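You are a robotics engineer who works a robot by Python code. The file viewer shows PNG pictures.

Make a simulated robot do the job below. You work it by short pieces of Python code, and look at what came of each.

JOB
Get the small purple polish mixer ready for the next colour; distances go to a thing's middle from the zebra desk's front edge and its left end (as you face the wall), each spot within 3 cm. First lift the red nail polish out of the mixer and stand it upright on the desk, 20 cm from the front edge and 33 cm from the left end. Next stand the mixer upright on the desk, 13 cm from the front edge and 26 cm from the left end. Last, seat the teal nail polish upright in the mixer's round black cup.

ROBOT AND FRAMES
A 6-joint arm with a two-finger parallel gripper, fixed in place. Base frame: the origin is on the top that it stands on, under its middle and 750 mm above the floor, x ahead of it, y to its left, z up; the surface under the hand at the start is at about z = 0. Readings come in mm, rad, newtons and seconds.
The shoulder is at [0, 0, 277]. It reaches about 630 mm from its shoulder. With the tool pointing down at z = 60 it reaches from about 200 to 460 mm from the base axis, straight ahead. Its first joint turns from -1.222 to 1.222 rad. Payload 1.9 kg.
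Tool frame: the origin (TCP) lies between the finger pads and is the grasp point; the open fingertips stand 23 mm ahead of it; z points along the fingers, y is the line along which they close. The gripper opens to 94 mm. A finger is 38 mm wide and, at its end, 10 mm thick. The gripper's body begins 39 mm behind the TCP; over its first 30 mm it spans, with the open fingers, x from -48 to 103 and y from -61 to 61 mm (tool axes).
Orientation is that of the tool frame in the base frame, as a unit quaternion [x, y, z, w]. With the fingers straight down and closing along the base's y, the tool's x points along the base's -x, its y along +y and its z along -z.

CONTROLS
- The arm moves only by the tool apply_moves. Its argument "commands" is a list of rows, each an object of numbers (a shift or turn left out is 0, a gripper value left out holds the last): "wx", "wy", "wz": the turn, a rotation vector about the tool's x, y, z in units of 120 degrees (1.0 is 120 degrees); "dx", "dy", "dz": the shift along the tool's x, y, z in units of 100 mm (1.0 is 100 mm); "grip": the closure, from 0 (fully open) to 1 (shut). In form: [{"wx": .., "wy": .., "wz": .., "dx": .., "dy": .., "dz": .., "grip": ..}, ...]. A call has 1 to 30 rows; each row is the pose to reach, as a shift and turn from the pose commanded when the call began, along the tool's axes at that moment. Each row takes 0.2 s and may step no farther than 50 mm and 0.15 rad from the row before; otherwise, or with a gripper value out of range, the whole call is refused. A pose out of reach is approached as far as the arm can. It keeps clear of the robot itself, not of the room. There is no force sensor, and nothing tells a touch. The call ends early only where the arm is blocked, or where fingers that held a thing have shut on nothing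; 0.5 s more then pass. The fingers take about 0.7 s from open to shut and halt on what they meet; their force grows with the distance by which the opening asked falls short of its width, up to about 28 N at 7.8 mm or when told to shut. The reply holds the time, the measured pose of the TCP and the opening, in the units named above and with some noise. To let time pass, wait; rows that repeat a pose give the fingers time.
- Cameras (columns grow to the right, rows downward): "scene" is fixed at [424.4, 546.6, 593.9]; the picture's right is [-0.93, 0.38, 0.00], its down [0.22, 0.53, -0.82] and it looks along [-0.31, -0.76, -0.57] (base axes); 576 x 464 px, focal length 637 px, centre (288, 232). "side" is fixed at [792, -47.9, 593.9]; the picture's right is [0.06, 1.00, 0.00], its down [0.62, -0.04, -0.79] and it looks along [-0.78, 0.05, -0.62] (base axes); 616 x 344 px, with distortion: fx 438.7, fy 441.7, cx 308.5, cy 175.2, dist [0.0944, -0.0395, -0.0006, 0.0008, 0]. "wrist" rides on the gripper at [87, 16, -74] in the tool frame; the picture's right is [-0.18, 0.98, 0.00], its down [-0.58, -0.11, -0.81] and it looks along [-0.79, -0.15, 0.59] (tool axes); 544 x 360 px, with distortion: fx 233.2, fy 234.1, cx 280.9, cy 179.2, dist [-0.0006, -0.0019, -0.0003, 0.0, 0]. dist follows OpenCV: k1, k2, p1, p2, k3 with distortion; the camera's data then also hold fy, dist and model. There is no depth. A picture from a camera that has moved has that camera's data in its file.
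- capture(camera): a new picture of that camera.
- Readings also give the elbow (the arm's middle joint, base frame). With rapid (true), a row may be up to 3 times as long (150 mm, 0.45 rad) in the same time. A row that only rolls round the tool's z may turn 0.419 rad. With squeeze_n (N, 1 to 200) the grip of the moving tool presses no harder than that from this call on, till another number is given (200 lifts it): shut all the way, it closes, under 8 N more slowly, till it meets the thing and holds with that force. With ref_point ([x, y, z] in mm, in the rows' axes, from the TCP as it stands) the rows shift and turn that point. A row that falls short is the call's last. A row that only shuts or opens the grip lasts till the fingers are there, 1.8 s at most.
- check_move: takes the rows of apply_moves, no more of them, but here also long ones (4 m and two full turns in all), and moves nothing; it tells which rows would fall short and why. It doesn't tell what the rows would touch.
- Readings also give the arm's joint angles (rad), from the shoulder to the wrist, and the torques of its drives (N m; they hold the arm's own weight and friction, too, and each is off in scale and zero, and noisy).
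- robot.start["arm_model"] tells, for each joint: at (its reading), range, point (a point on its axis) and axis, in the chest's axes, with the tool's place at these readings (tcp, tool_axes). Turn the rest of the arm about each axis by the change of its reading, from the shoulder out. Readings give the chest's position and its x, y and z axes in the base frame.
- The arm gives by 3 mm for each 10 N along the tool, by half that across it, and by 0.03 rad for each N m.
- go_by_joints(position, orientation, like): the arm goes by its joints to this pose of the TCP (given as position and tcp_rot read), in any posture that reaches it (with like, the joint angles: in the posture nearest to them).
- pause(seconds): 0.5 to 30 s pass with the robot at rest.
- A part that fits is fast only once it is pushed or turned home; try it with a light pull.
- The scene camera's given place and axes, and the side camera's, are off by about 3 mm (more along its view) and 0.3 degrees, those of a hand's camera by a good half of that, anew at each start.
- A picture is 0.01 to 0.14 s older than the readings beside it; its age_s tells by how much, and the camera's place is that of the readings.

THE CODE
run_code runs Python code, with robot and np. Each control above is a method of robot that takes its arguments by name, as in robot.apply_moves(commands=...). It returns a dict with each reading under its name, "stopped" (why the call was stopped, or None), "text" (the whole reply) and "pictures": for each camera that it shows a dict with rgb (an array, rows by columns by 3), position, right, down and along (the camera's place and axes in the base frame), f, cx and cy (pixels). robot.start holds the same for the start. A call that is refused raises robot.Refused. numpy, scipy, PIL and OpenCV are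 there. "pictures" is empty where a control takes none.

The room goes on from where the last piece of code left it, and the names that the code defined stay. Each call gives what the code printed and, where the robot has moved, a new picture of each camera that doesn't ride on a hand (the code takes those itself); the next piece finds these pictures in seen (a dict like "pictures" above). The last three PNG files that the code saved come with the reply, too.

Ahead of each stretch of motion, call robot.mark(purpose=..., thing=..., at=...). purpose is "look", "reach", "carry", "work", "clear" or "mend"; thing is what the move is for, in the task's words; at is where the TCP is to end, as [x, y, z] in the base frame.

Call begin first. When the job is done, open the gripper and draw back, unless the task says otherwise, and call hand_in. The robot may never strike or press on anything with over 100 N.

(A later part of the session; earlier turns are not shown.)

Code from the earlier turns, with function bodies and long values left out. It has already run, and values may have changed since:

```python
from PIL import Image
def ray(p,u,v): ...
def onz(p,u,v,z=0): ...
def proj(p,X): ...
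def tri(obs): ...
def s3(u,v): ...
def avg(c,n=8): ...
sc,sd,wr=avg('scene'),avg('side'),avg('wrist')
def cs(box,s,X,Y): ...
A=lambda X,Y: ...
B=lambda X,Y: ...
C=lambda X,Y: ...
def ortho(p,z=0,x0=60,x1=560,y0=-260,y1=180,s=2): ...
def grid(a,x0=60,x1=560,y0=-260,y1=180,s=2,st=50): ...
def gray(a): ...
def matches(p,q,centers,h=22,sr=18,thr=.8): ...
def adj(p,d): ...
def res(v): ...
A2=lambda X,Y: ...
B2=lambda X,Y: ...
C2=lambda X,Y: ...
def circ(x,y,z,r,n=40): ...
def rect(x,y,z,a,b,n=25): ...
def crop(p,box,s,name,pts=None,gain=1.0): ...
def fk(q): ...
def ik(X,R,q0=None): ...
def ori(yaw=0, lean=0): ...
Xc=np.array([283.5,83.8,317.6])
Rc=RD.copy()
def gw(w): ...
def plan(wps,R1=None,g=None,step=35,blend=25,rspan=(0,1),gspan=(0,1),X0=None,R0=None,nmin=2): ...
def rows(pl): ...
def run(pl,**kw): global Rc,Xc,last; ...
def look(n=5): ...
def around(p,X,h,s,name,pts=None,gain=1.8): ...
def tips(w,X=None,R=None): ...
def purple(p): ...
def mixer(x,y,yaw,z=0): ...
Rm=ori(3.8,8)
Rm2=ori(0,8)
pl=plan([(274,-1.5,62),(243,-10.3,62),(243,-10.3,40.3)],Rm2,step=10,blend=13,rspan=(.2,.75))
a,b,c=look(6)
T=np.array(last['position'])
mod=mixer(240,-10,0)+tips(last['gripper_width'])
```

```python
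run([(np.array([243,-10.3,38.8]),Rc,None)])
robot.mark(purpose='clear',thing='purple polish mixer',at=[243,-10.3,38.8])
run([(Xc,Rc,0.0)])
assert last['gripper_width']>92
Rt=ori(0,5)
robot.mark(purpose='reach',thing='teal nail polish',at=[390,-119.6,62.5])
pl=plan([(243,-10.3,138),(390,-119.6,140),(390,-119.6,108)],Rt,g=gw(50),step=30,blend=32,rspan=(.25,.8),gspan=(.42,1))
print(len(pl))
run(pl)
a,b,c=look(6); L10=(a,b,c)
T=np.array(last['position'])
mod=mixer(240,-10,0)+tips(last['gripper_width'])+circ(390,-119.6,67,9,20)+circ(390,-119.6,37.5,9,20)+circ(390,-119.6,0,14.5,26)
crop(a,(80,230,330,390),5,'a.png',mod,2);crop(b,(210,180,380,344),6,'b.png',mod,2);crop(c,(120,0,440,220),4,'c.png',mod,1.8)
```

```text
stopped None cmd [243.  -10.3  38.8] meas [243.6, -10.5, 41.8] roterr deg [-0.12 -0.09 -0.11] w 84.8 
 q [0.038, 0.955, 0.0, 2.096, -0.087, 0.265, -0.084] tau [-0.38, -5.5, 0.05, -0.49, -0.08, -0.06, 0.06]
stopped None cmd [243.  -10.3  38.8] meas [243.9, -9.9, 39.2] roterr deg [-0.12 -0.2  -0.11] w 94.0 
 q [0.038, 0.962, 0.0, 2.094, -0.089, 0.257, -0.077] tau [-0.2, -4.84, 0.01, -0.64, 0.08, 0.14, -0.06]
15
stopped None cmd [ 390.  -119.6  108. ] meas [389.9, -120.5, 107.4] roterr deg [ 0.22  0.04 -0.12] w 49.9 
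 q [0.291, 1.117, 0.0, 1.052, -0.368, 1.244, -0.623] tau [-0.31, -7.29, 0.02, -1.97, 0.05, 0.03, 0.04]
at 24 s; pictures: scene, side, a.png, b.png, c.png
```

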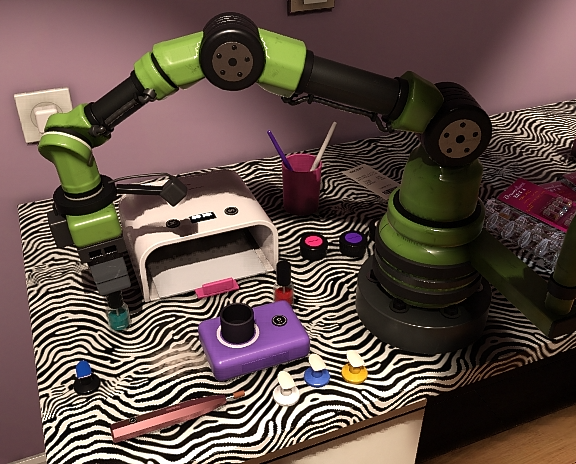

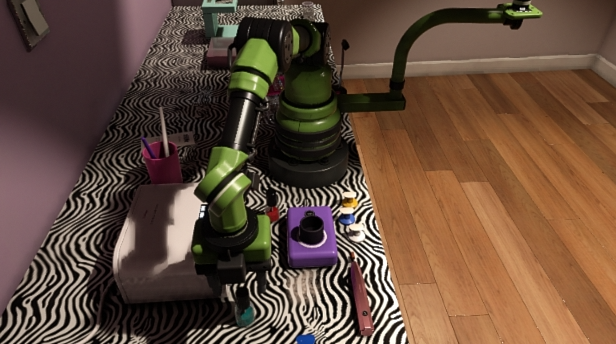

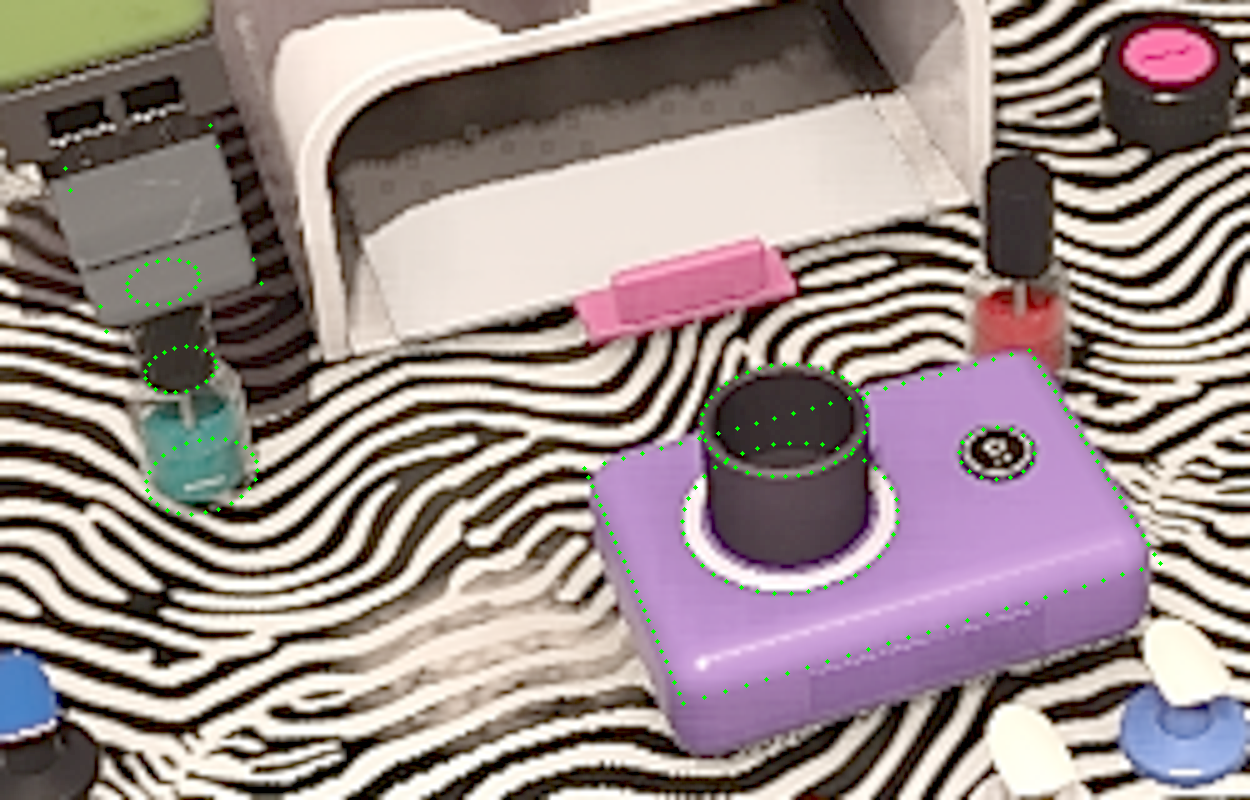

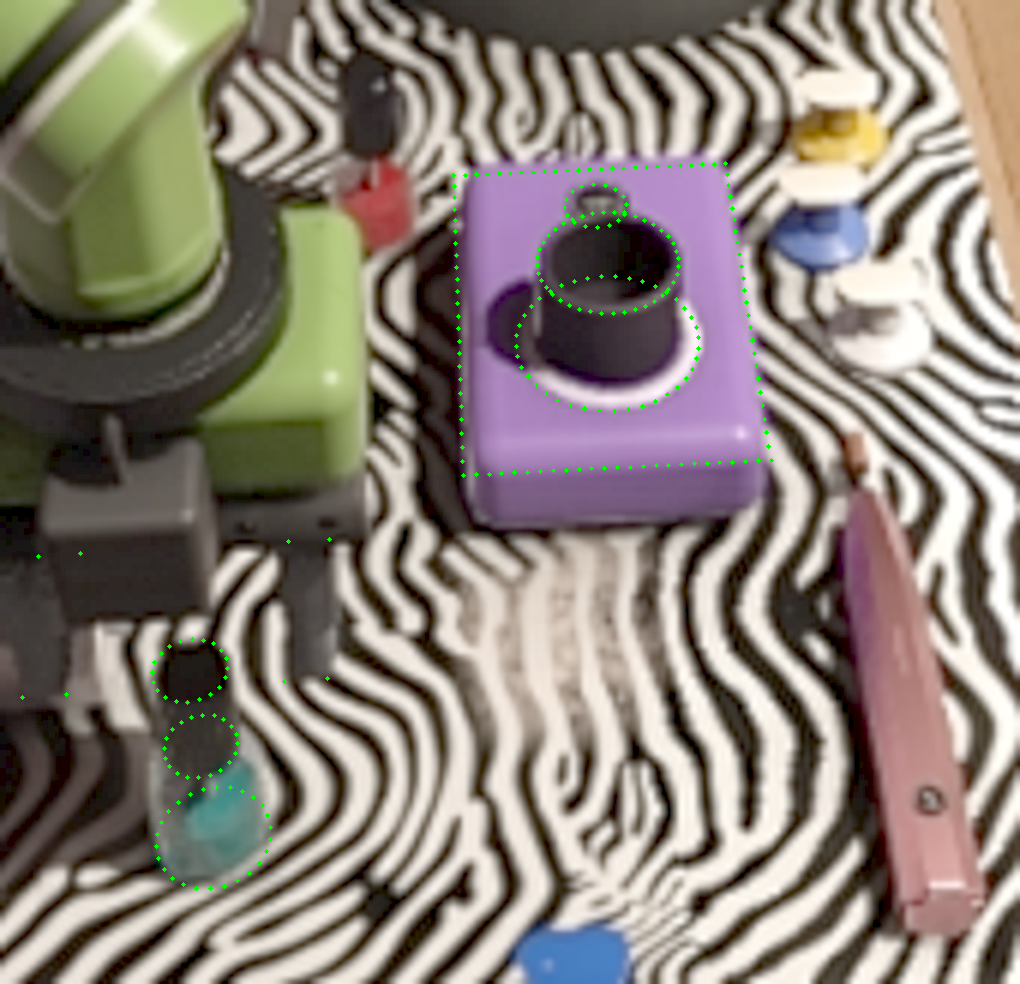

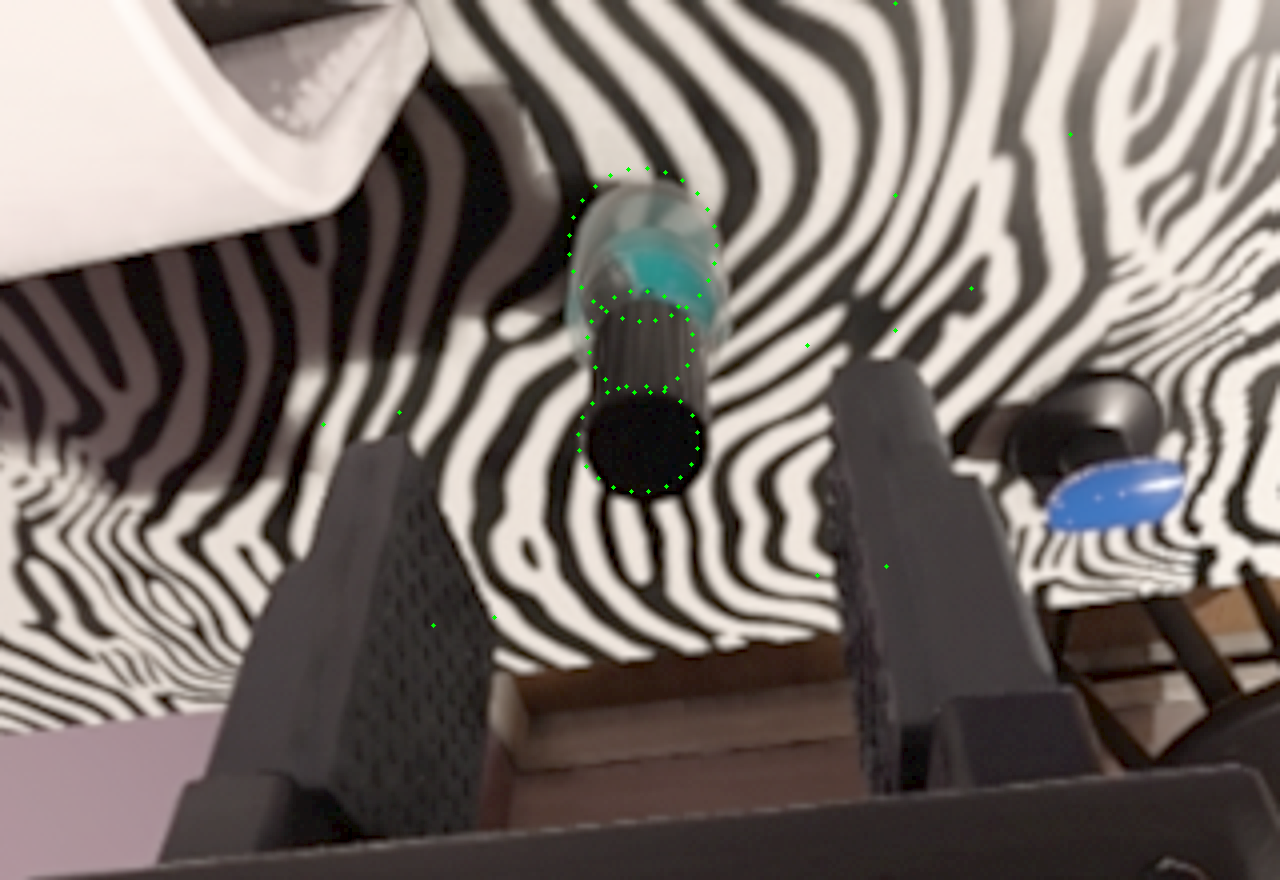

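```python
pl=plan([(390,-119.2,62)],step=18)
pl.append((pl[-1][0],pl[-1][1],1.0))
run(pl,squeeze_n=16)
Gt=dict(last)
a,b,c=look(6); L11=(a,b,c)
mod=mixer(240,-10,0)+tips(last['gripper_width'])+circ(390,-119.6,67,9,20)+circ(390,-119.6,37.5,9,20)+circ(390,-119.6,0,14.5,26)
crop(a,(80,230,330,390),5,'a.png',mod,2);crop(b,(210,180,380,344),6,'b.png',mod,2);crop(c,(120,0,440,220),4,'c.png',mod,1.8)
```

```text
stopped None cmd [ 390.  -119.2   62. ] meas [389.6, -120.2, 62.4] roterr deg [ 0.22 -0.07 -0.12] w 18.6 
 q [0.291, 1.23, 0.0, 1.04, -0.328, 1.121, -0.579] tau [-0.25, -7.16, -0.04, -2.13, -0.02, 0.12, -0.03]
at 27 s; pictures: scene, side, a.png, b.png, c.png
```

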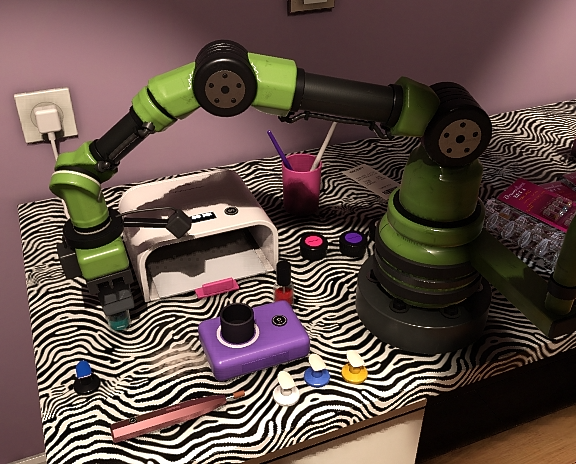

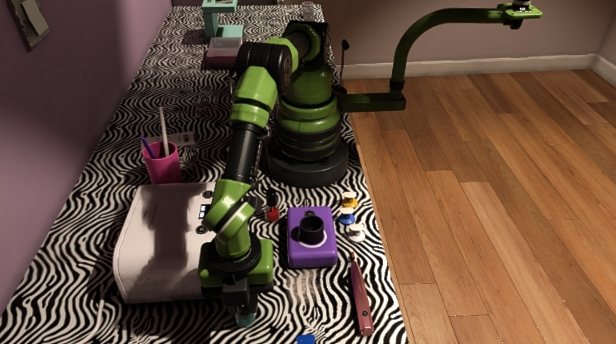

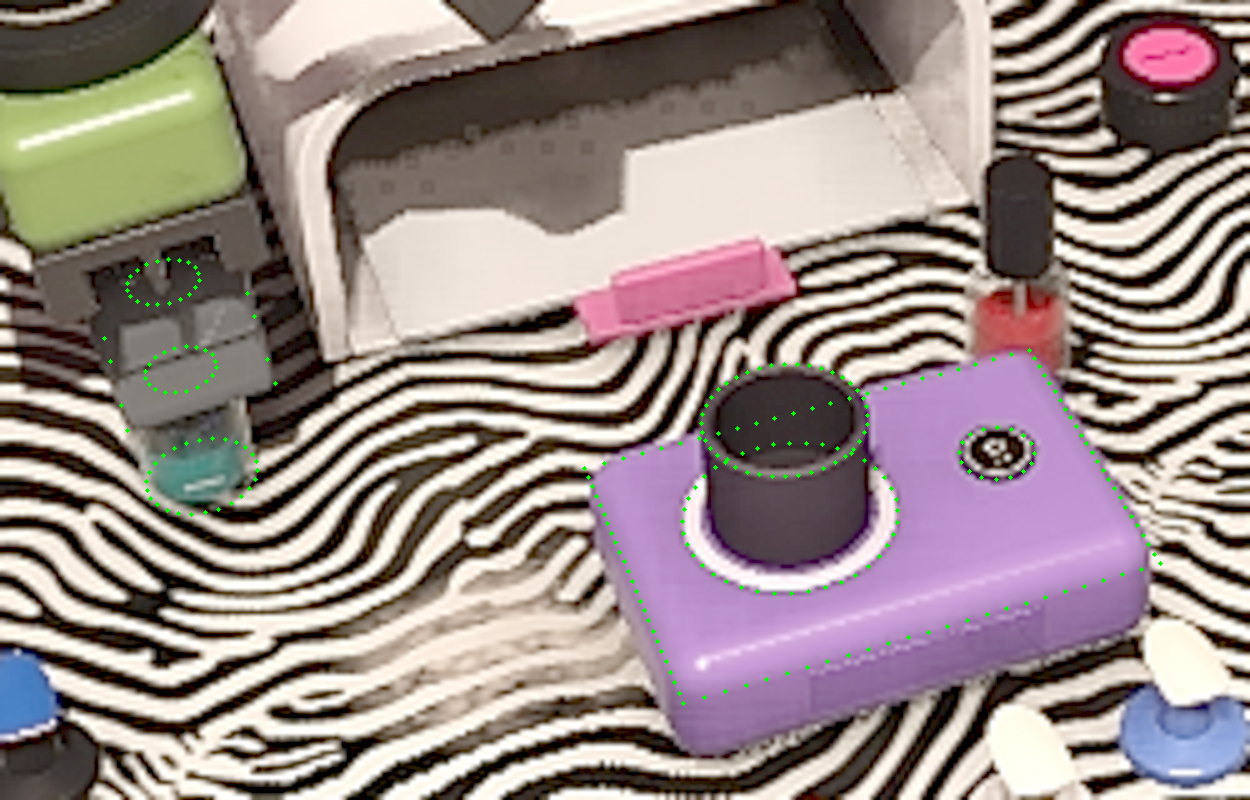

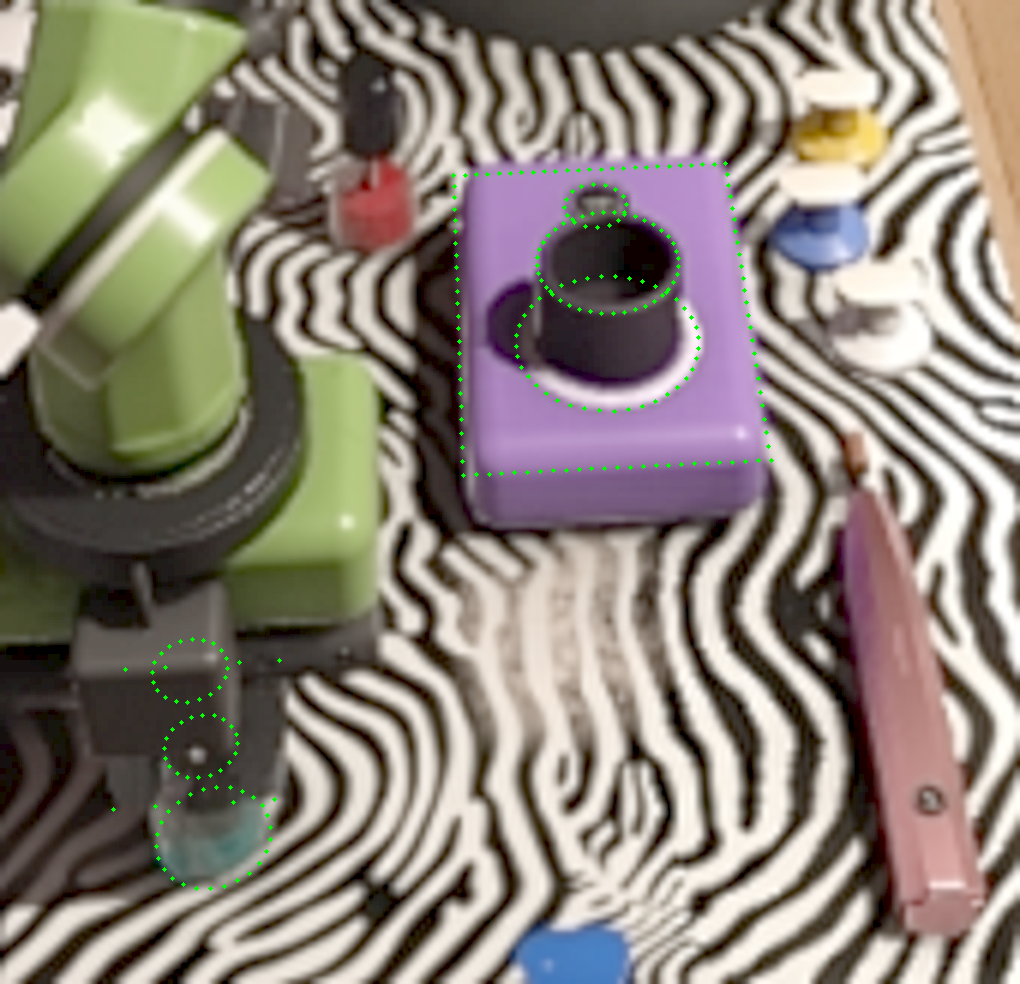

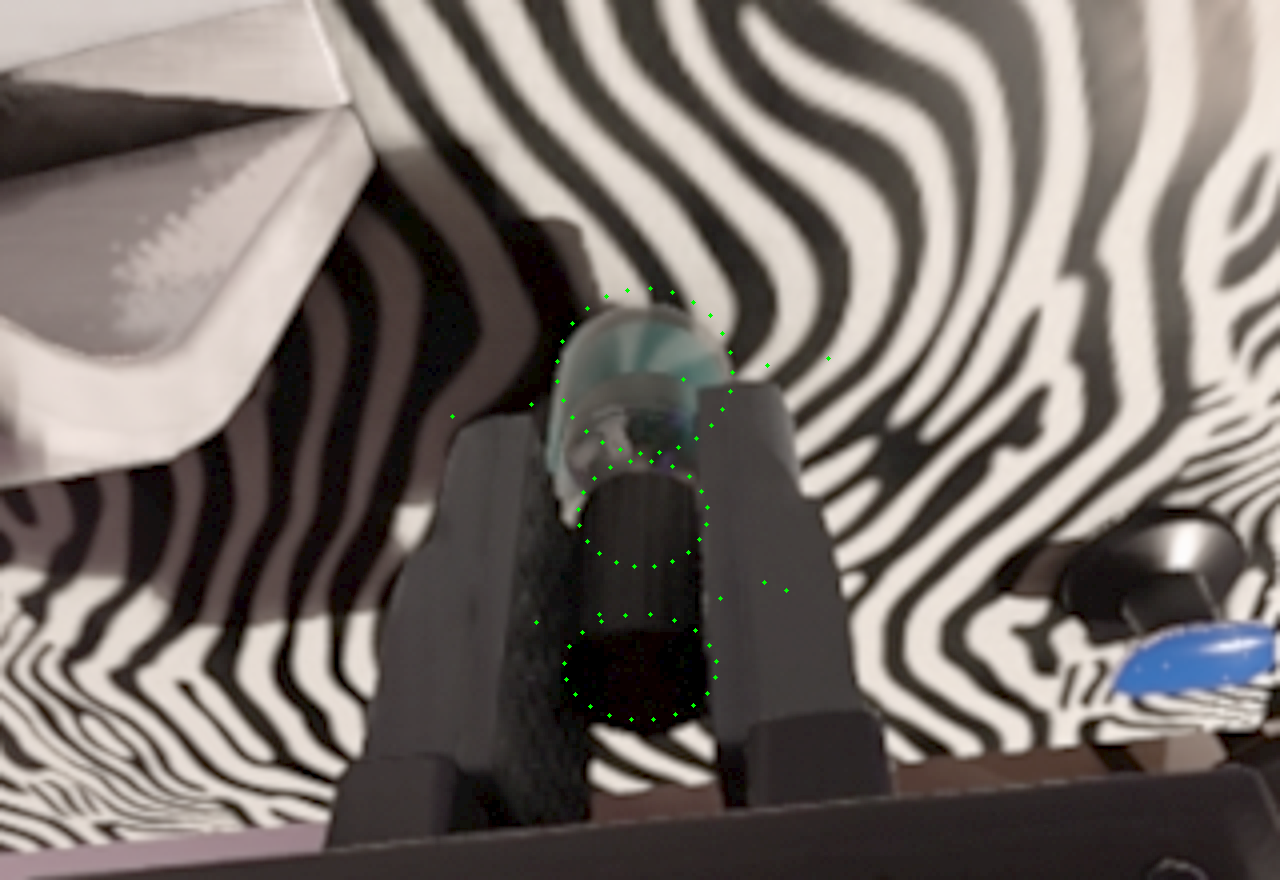

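```python
robot.mark(purpose='carry',thing='teal nail polish',at=[260,-10,104])
pl=plan([(388,-114,150),(260,-10,166),(260,-10,139)],step=27,blend=40)
print(len(pl))
run(pl)
a,b,c=look(8); L12=(a,b,c)
T=np.array(last['position'])
mod=circ(260,-10,68,20)+circ(260,-10,36,26.5)+circ(260,-10,T[2]-62.4,14.5,26)+circ(260,-10,T[2]-25,9,20)
around(a,[260,-10,75],42,12,'a.png',mod,2.2);around(b,[260,-10,75],33,15,'b.png',mod,2.2);crop(c,(200,20,360,200),6,'c.png',mod,2.2)
```

```text
15
stopped None cmd [260. -10. 139.] meas [261.0, -9.9, 139.6] roterr deg [ 0.23 -0.07 -0.01] w 18.2 
 q [0.038, 0.59, 0.0, 2.096, -0.157, 0.63, -0.202] tau [-0.48, -4.42, 0.05, -1.17, 0.09, 0.04, 0.03]
at 30 s; pictures: scene, side, a.png, b.png, c.png
```

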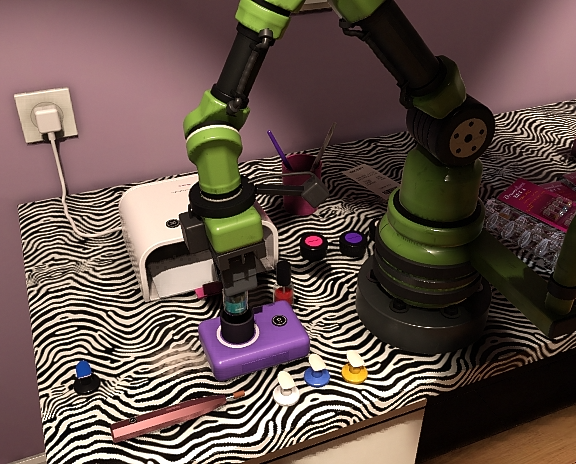

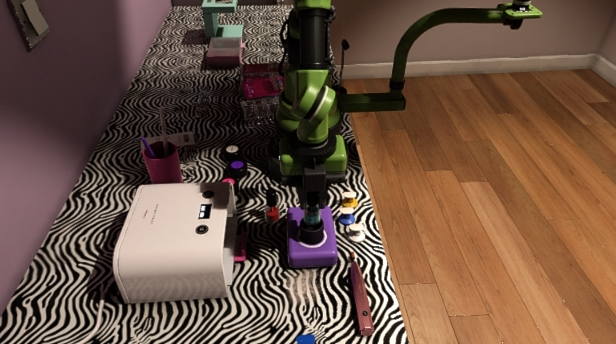

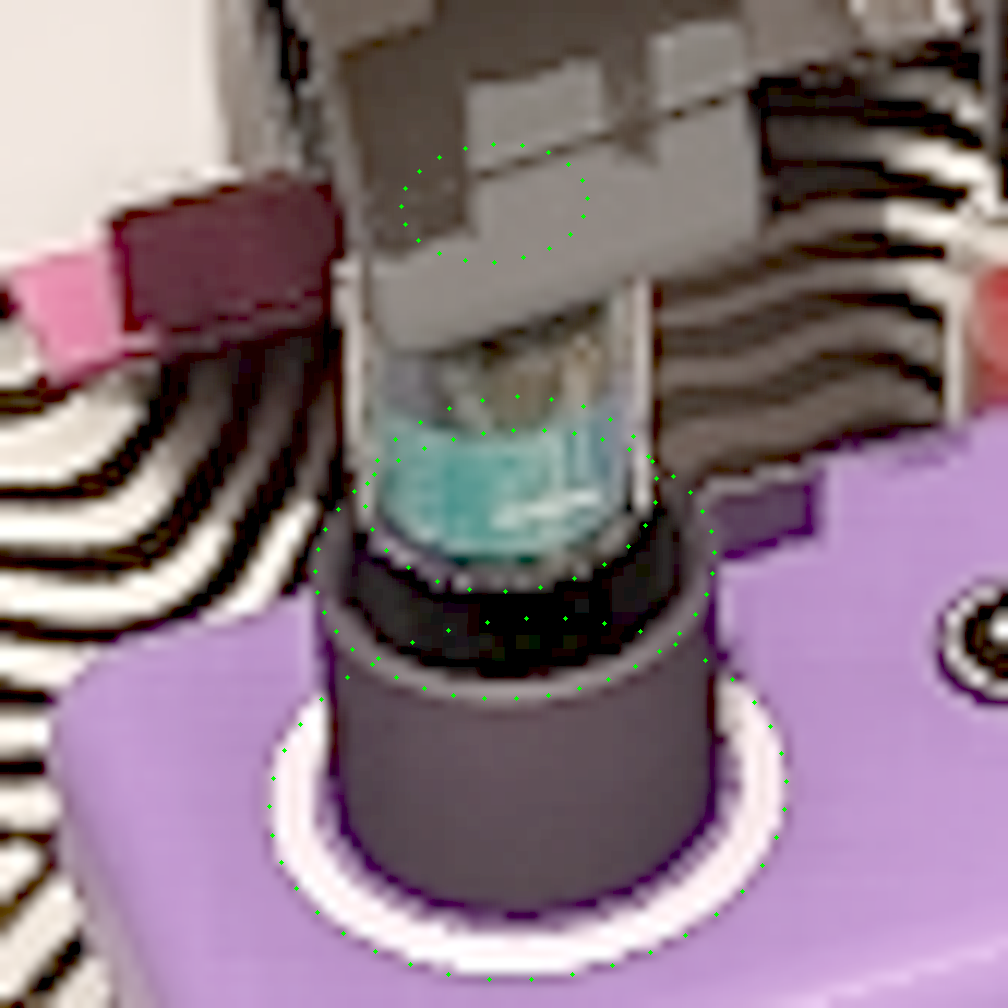

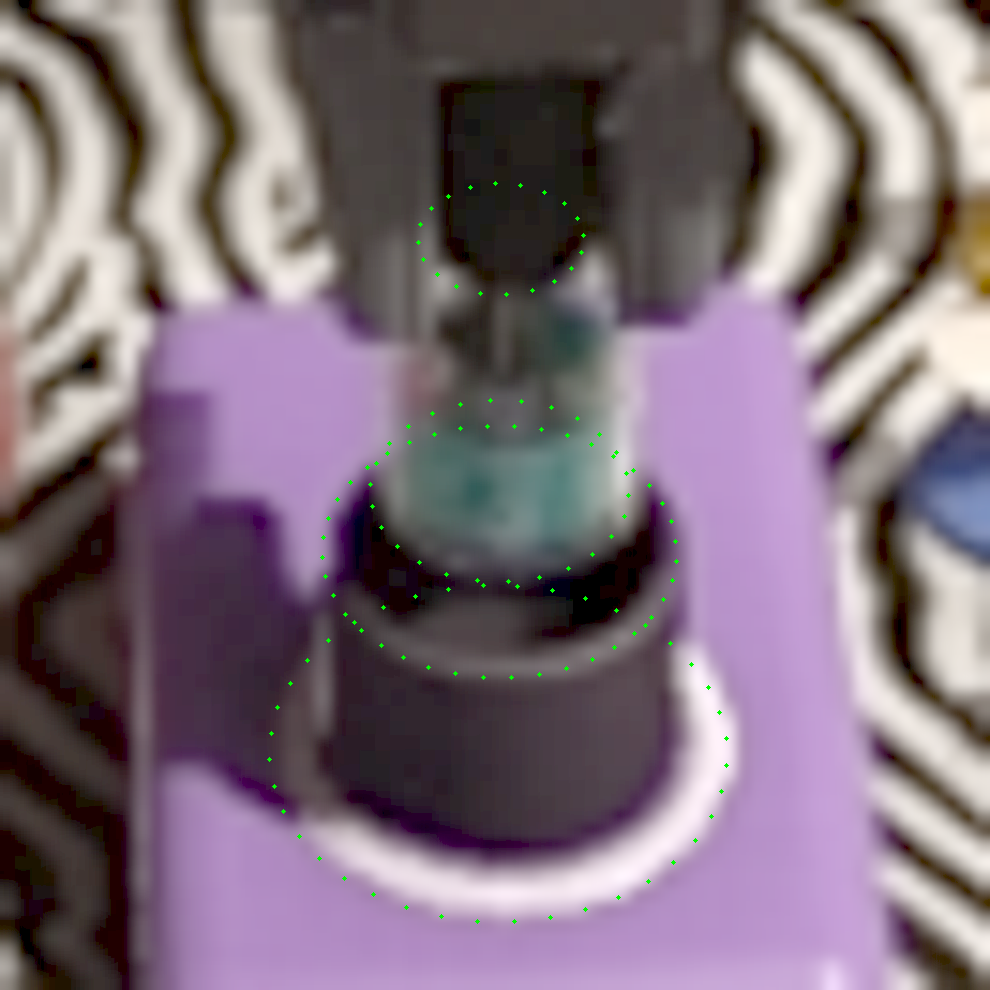

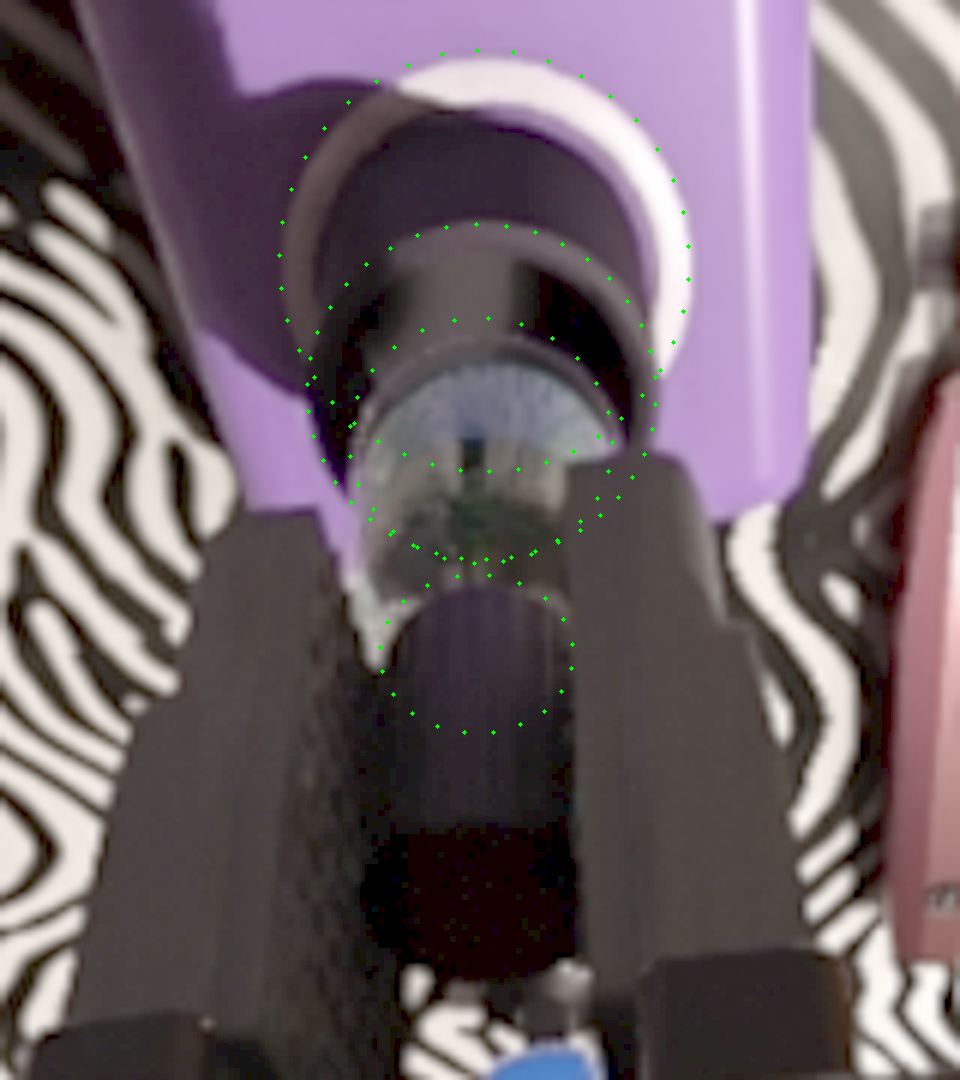

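```python
run(plan([(259.4,-10.1,103.6)],step=9))
a,b,c=look(8); L13=(a,b,c)
T=np.array(last['position'])
mod=circ(260,-10,68,20)+circ(260,-10,36,26.5)+circ(260,-10,80,9,20)+circ(260,-10,109.5,9,20)
around(a,[260,-10,75],42,12,'a.png',mod,2.2);around(b,[260,-10,75],33,15,'b.png',mod,2.2);crop(c,(200,20,360,200),6,'c.png',mod,2.2)
```

```text
stopped None cmd [259.4 -10.1 103.6] meas [259.7, -10.0, 105.4] roterr deg [ 0.22 -0.07 -0.12] w 18.2 
 q [0.042, 0.717, 0.0, 2.101, -0.115, 0.476, -0.166] tau [-0.34, -5.16, 0.02, -1.02, -0.08, 0.15, 0.02]
at 32 s; pictures: scene, side, a.png, b.png, c.png
```

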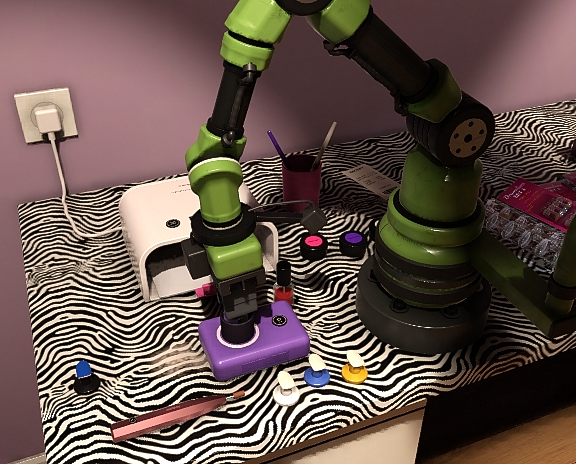

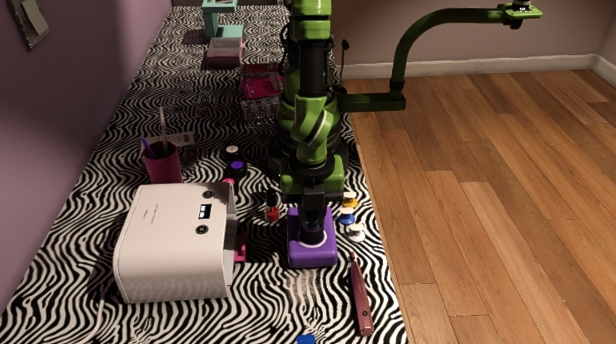

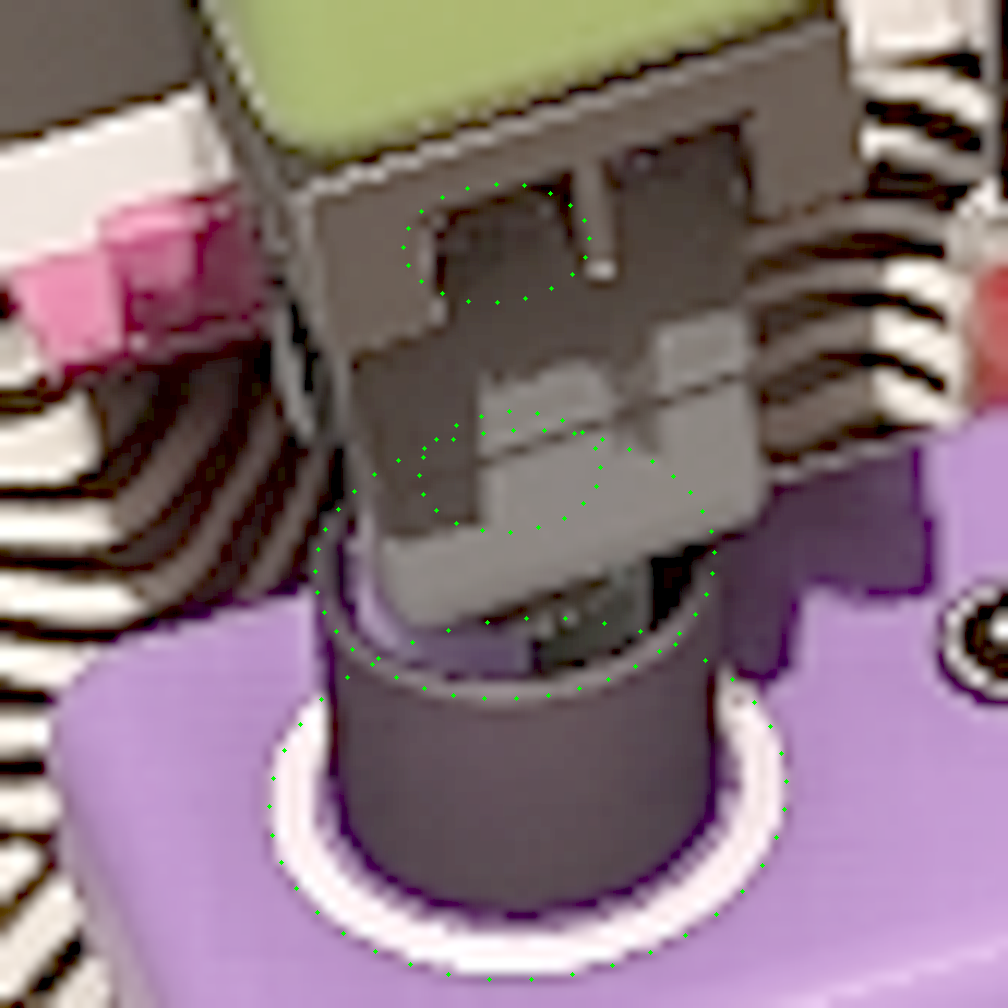

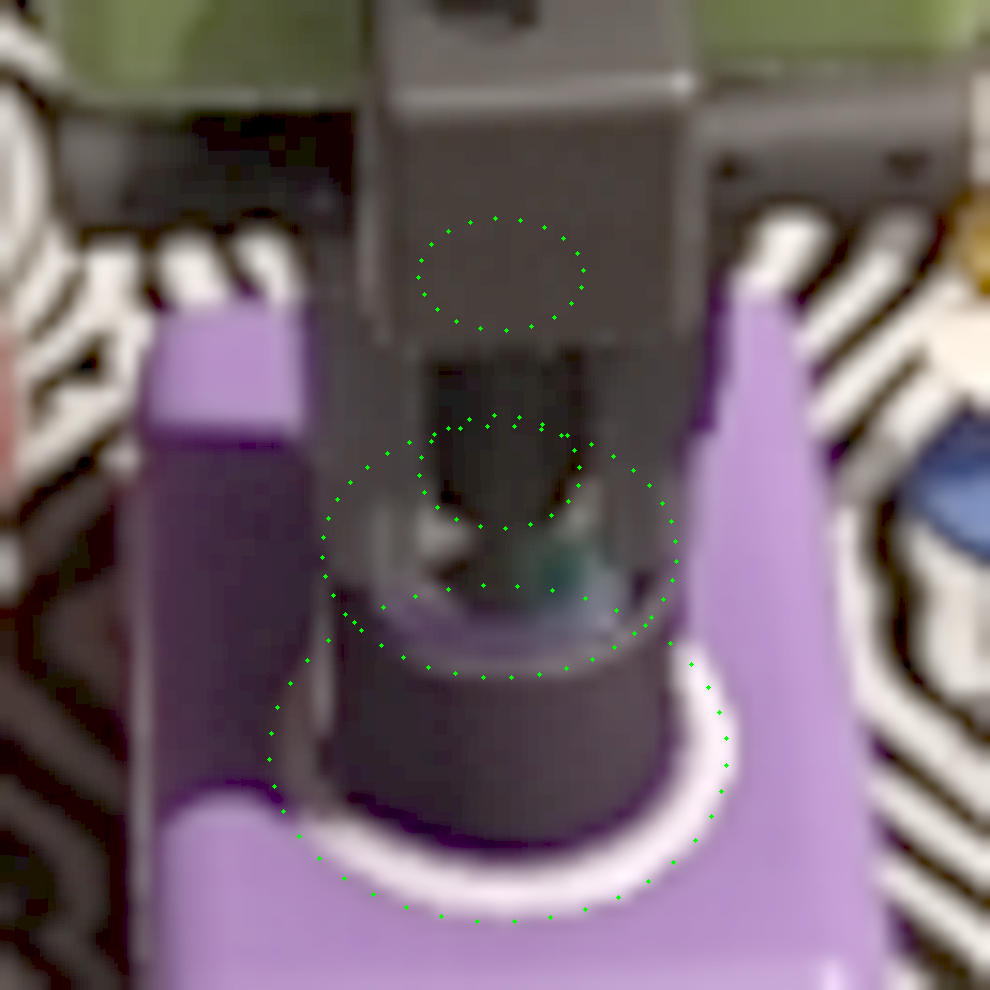

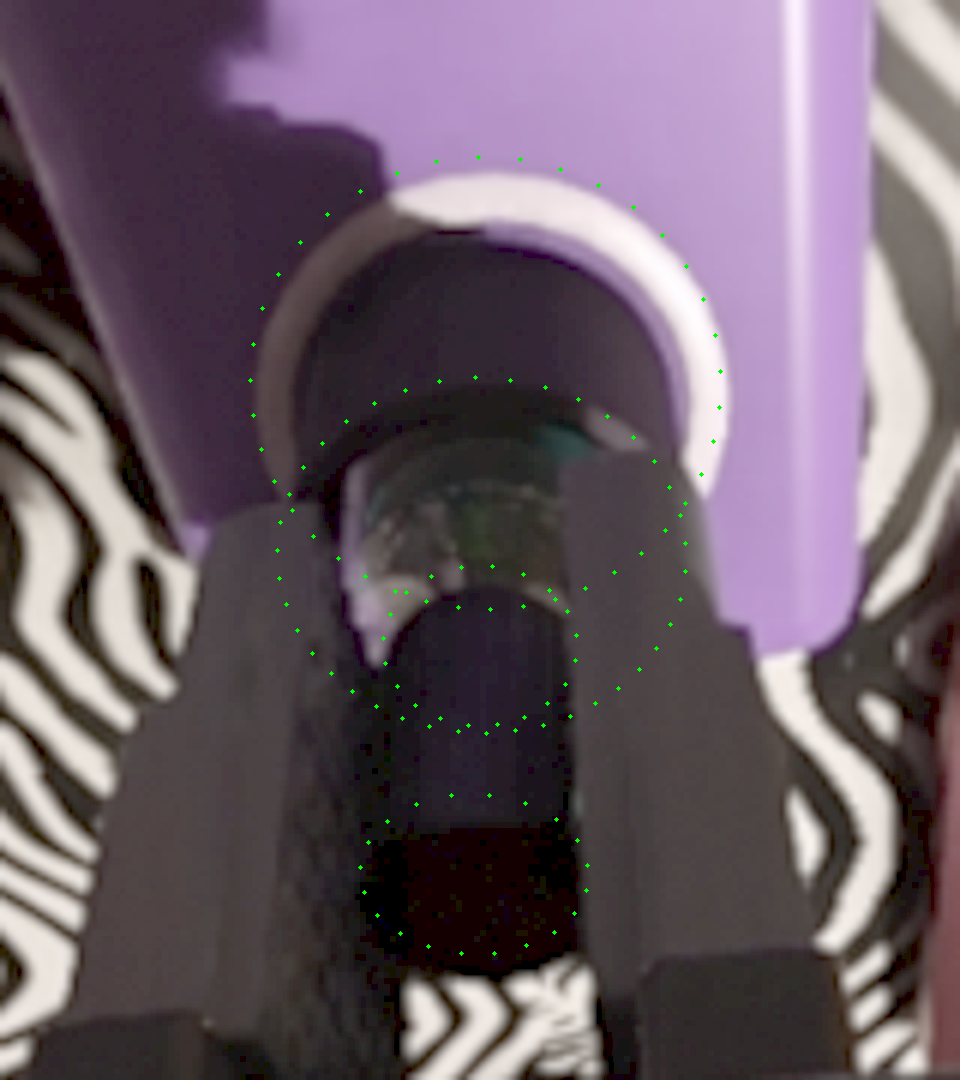

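```python
robot.mark(purpose='clear',thing='teal nail polish',at=[260,-10,225])
run([(Xc,Rc,gw(50))])
run(plan([(260,-10,225)],g=0.0,gspan=(.2,1),step=32))
a,b,c=look(8); L14=(a,b,c)
mod=mixer(240,-10,0)+circ(260,-10,80,9,20)+circ(260,-10,109.5,9,20)+circ(170,-80,67,9,20)+circ(170,-80,37.5,9,20)+circ(170,-80,0,14.5,20)
around(a,[230,-20,55],70,7,'a.png',mod,1.8);around(b,[230,-20,55],55,9,'b.png',mod,1.8)
Image.fromarray(np.hstack([sc['rgb'],a['rgb']])).resize((1728,696),Image.LANCZOS).save('c.png')
```

```text
stopped None cmd [259.4 -10.1 103.6] meas [259.7, -10.0, 105.4] roterr deg [ 0.22 -0.07 -0.12] w 50.5 
 q [0.042, 0.717, 0.0, 2.101, -0.115, 0.476, -0.166] tau [-0.26, -4.89, 0.05, -1.08, -0.01, 0.11, 0.0]
stopped None cmd [260. -10. 225.] meas [259.5, -11.3, 227.4] roterr deg [ 0.22 -0.07 -0.12] w 93.9 
 q [0.044, 0.337, 0.0, 1.97, -0.288, 1.077, -0.333] tau [-0.59, -3.97, 0.05, -2.15, -0.05, 0.14, 0.04]
at 34 s; pictures: scene, side, a.png, b.png, c.png
```

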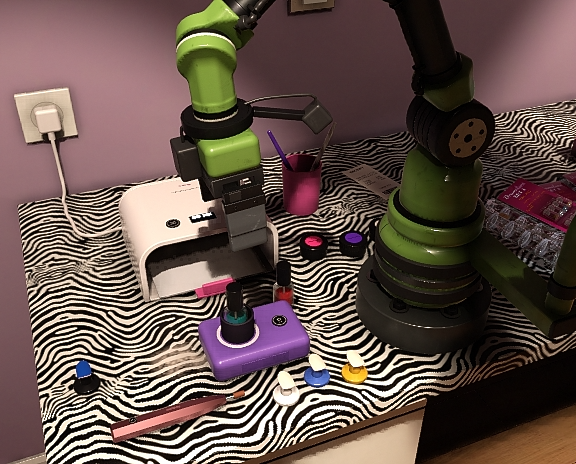

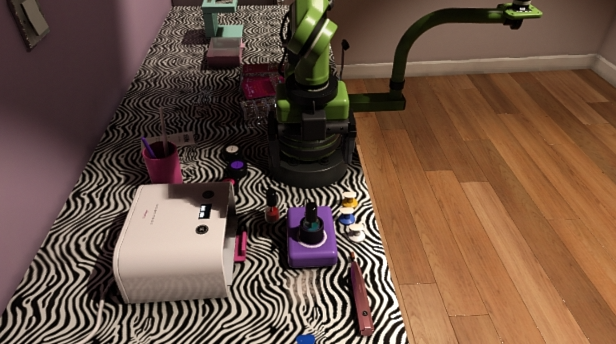

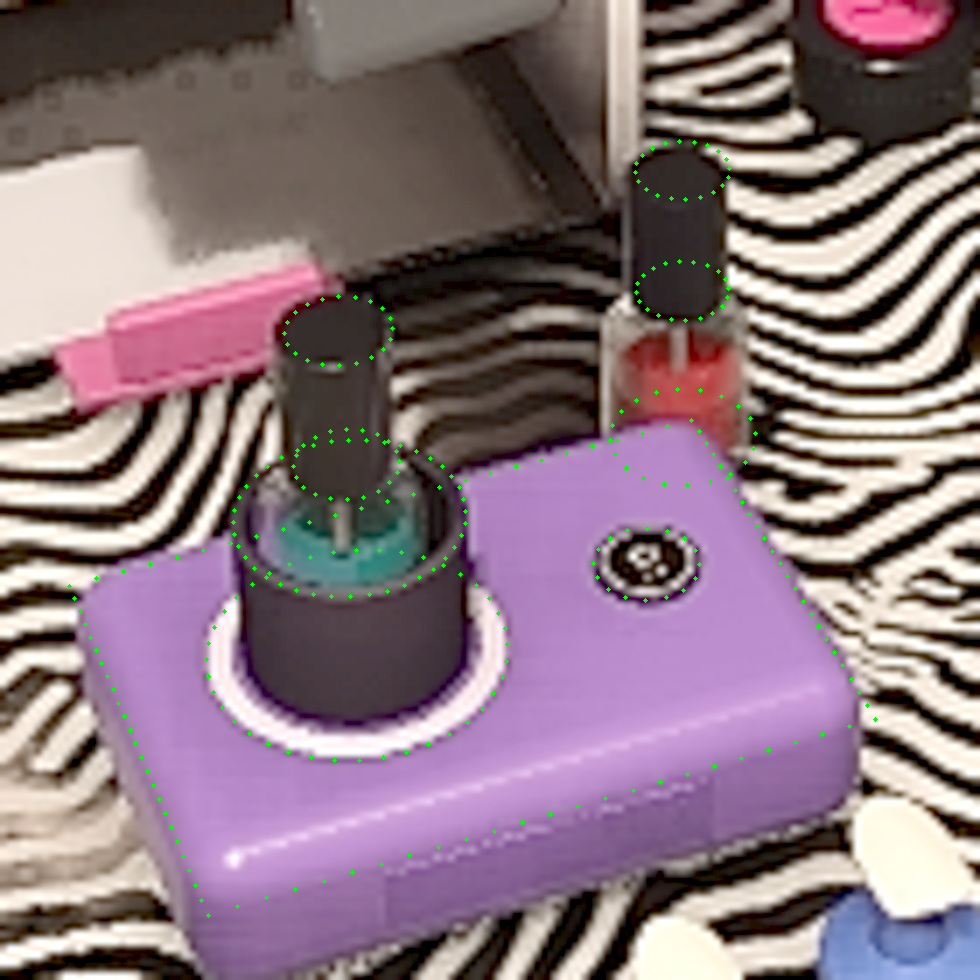

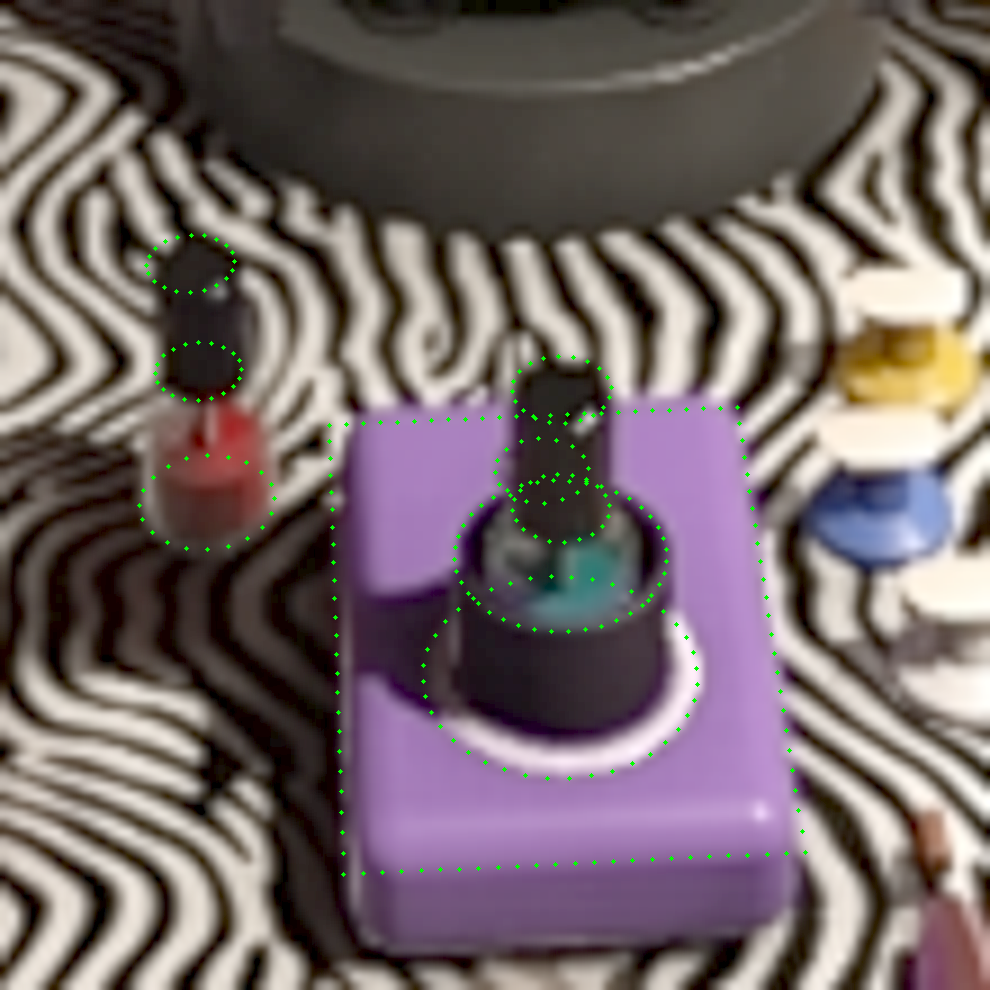

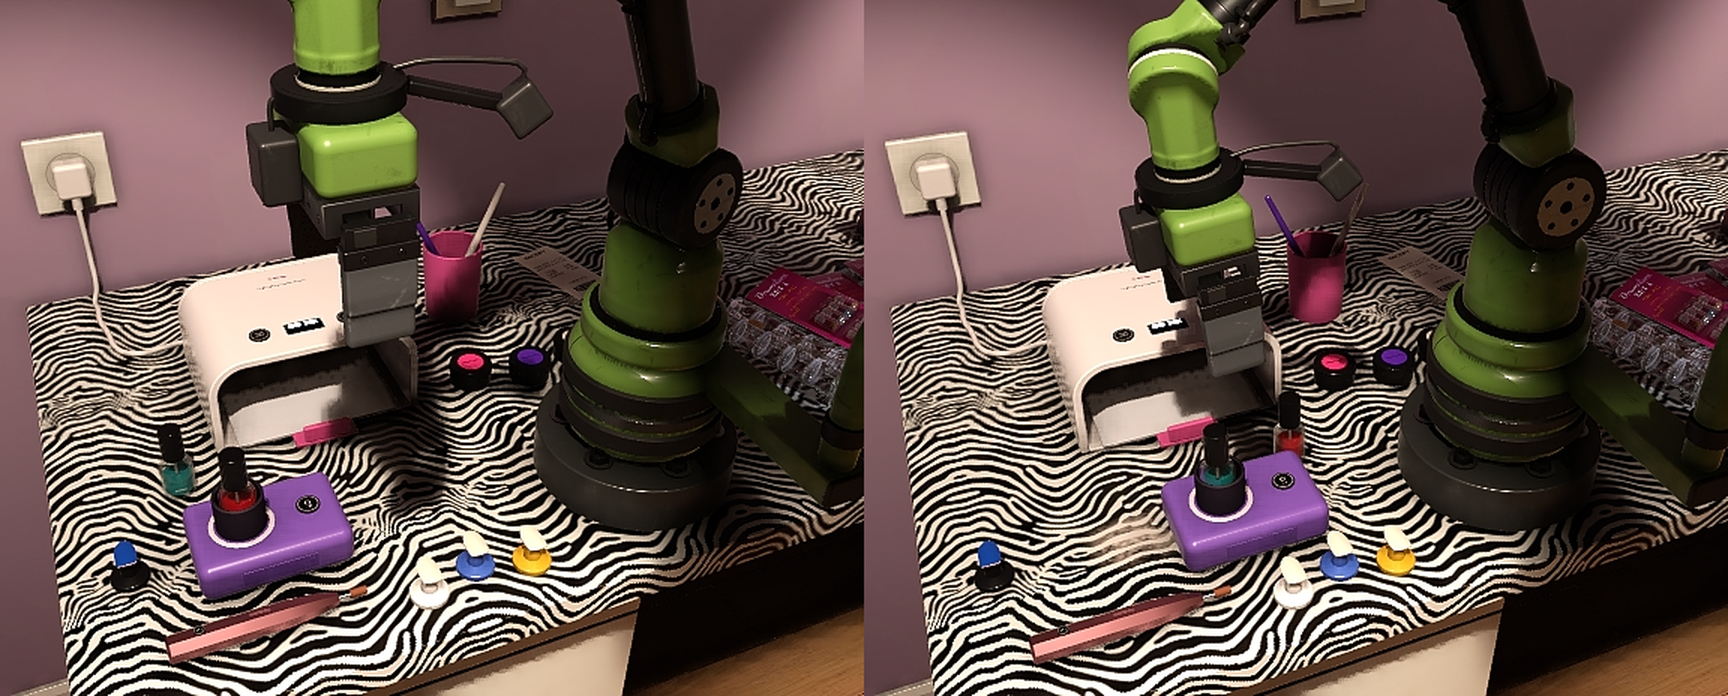

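Request:
hand_in()

```text
Handed in.
```

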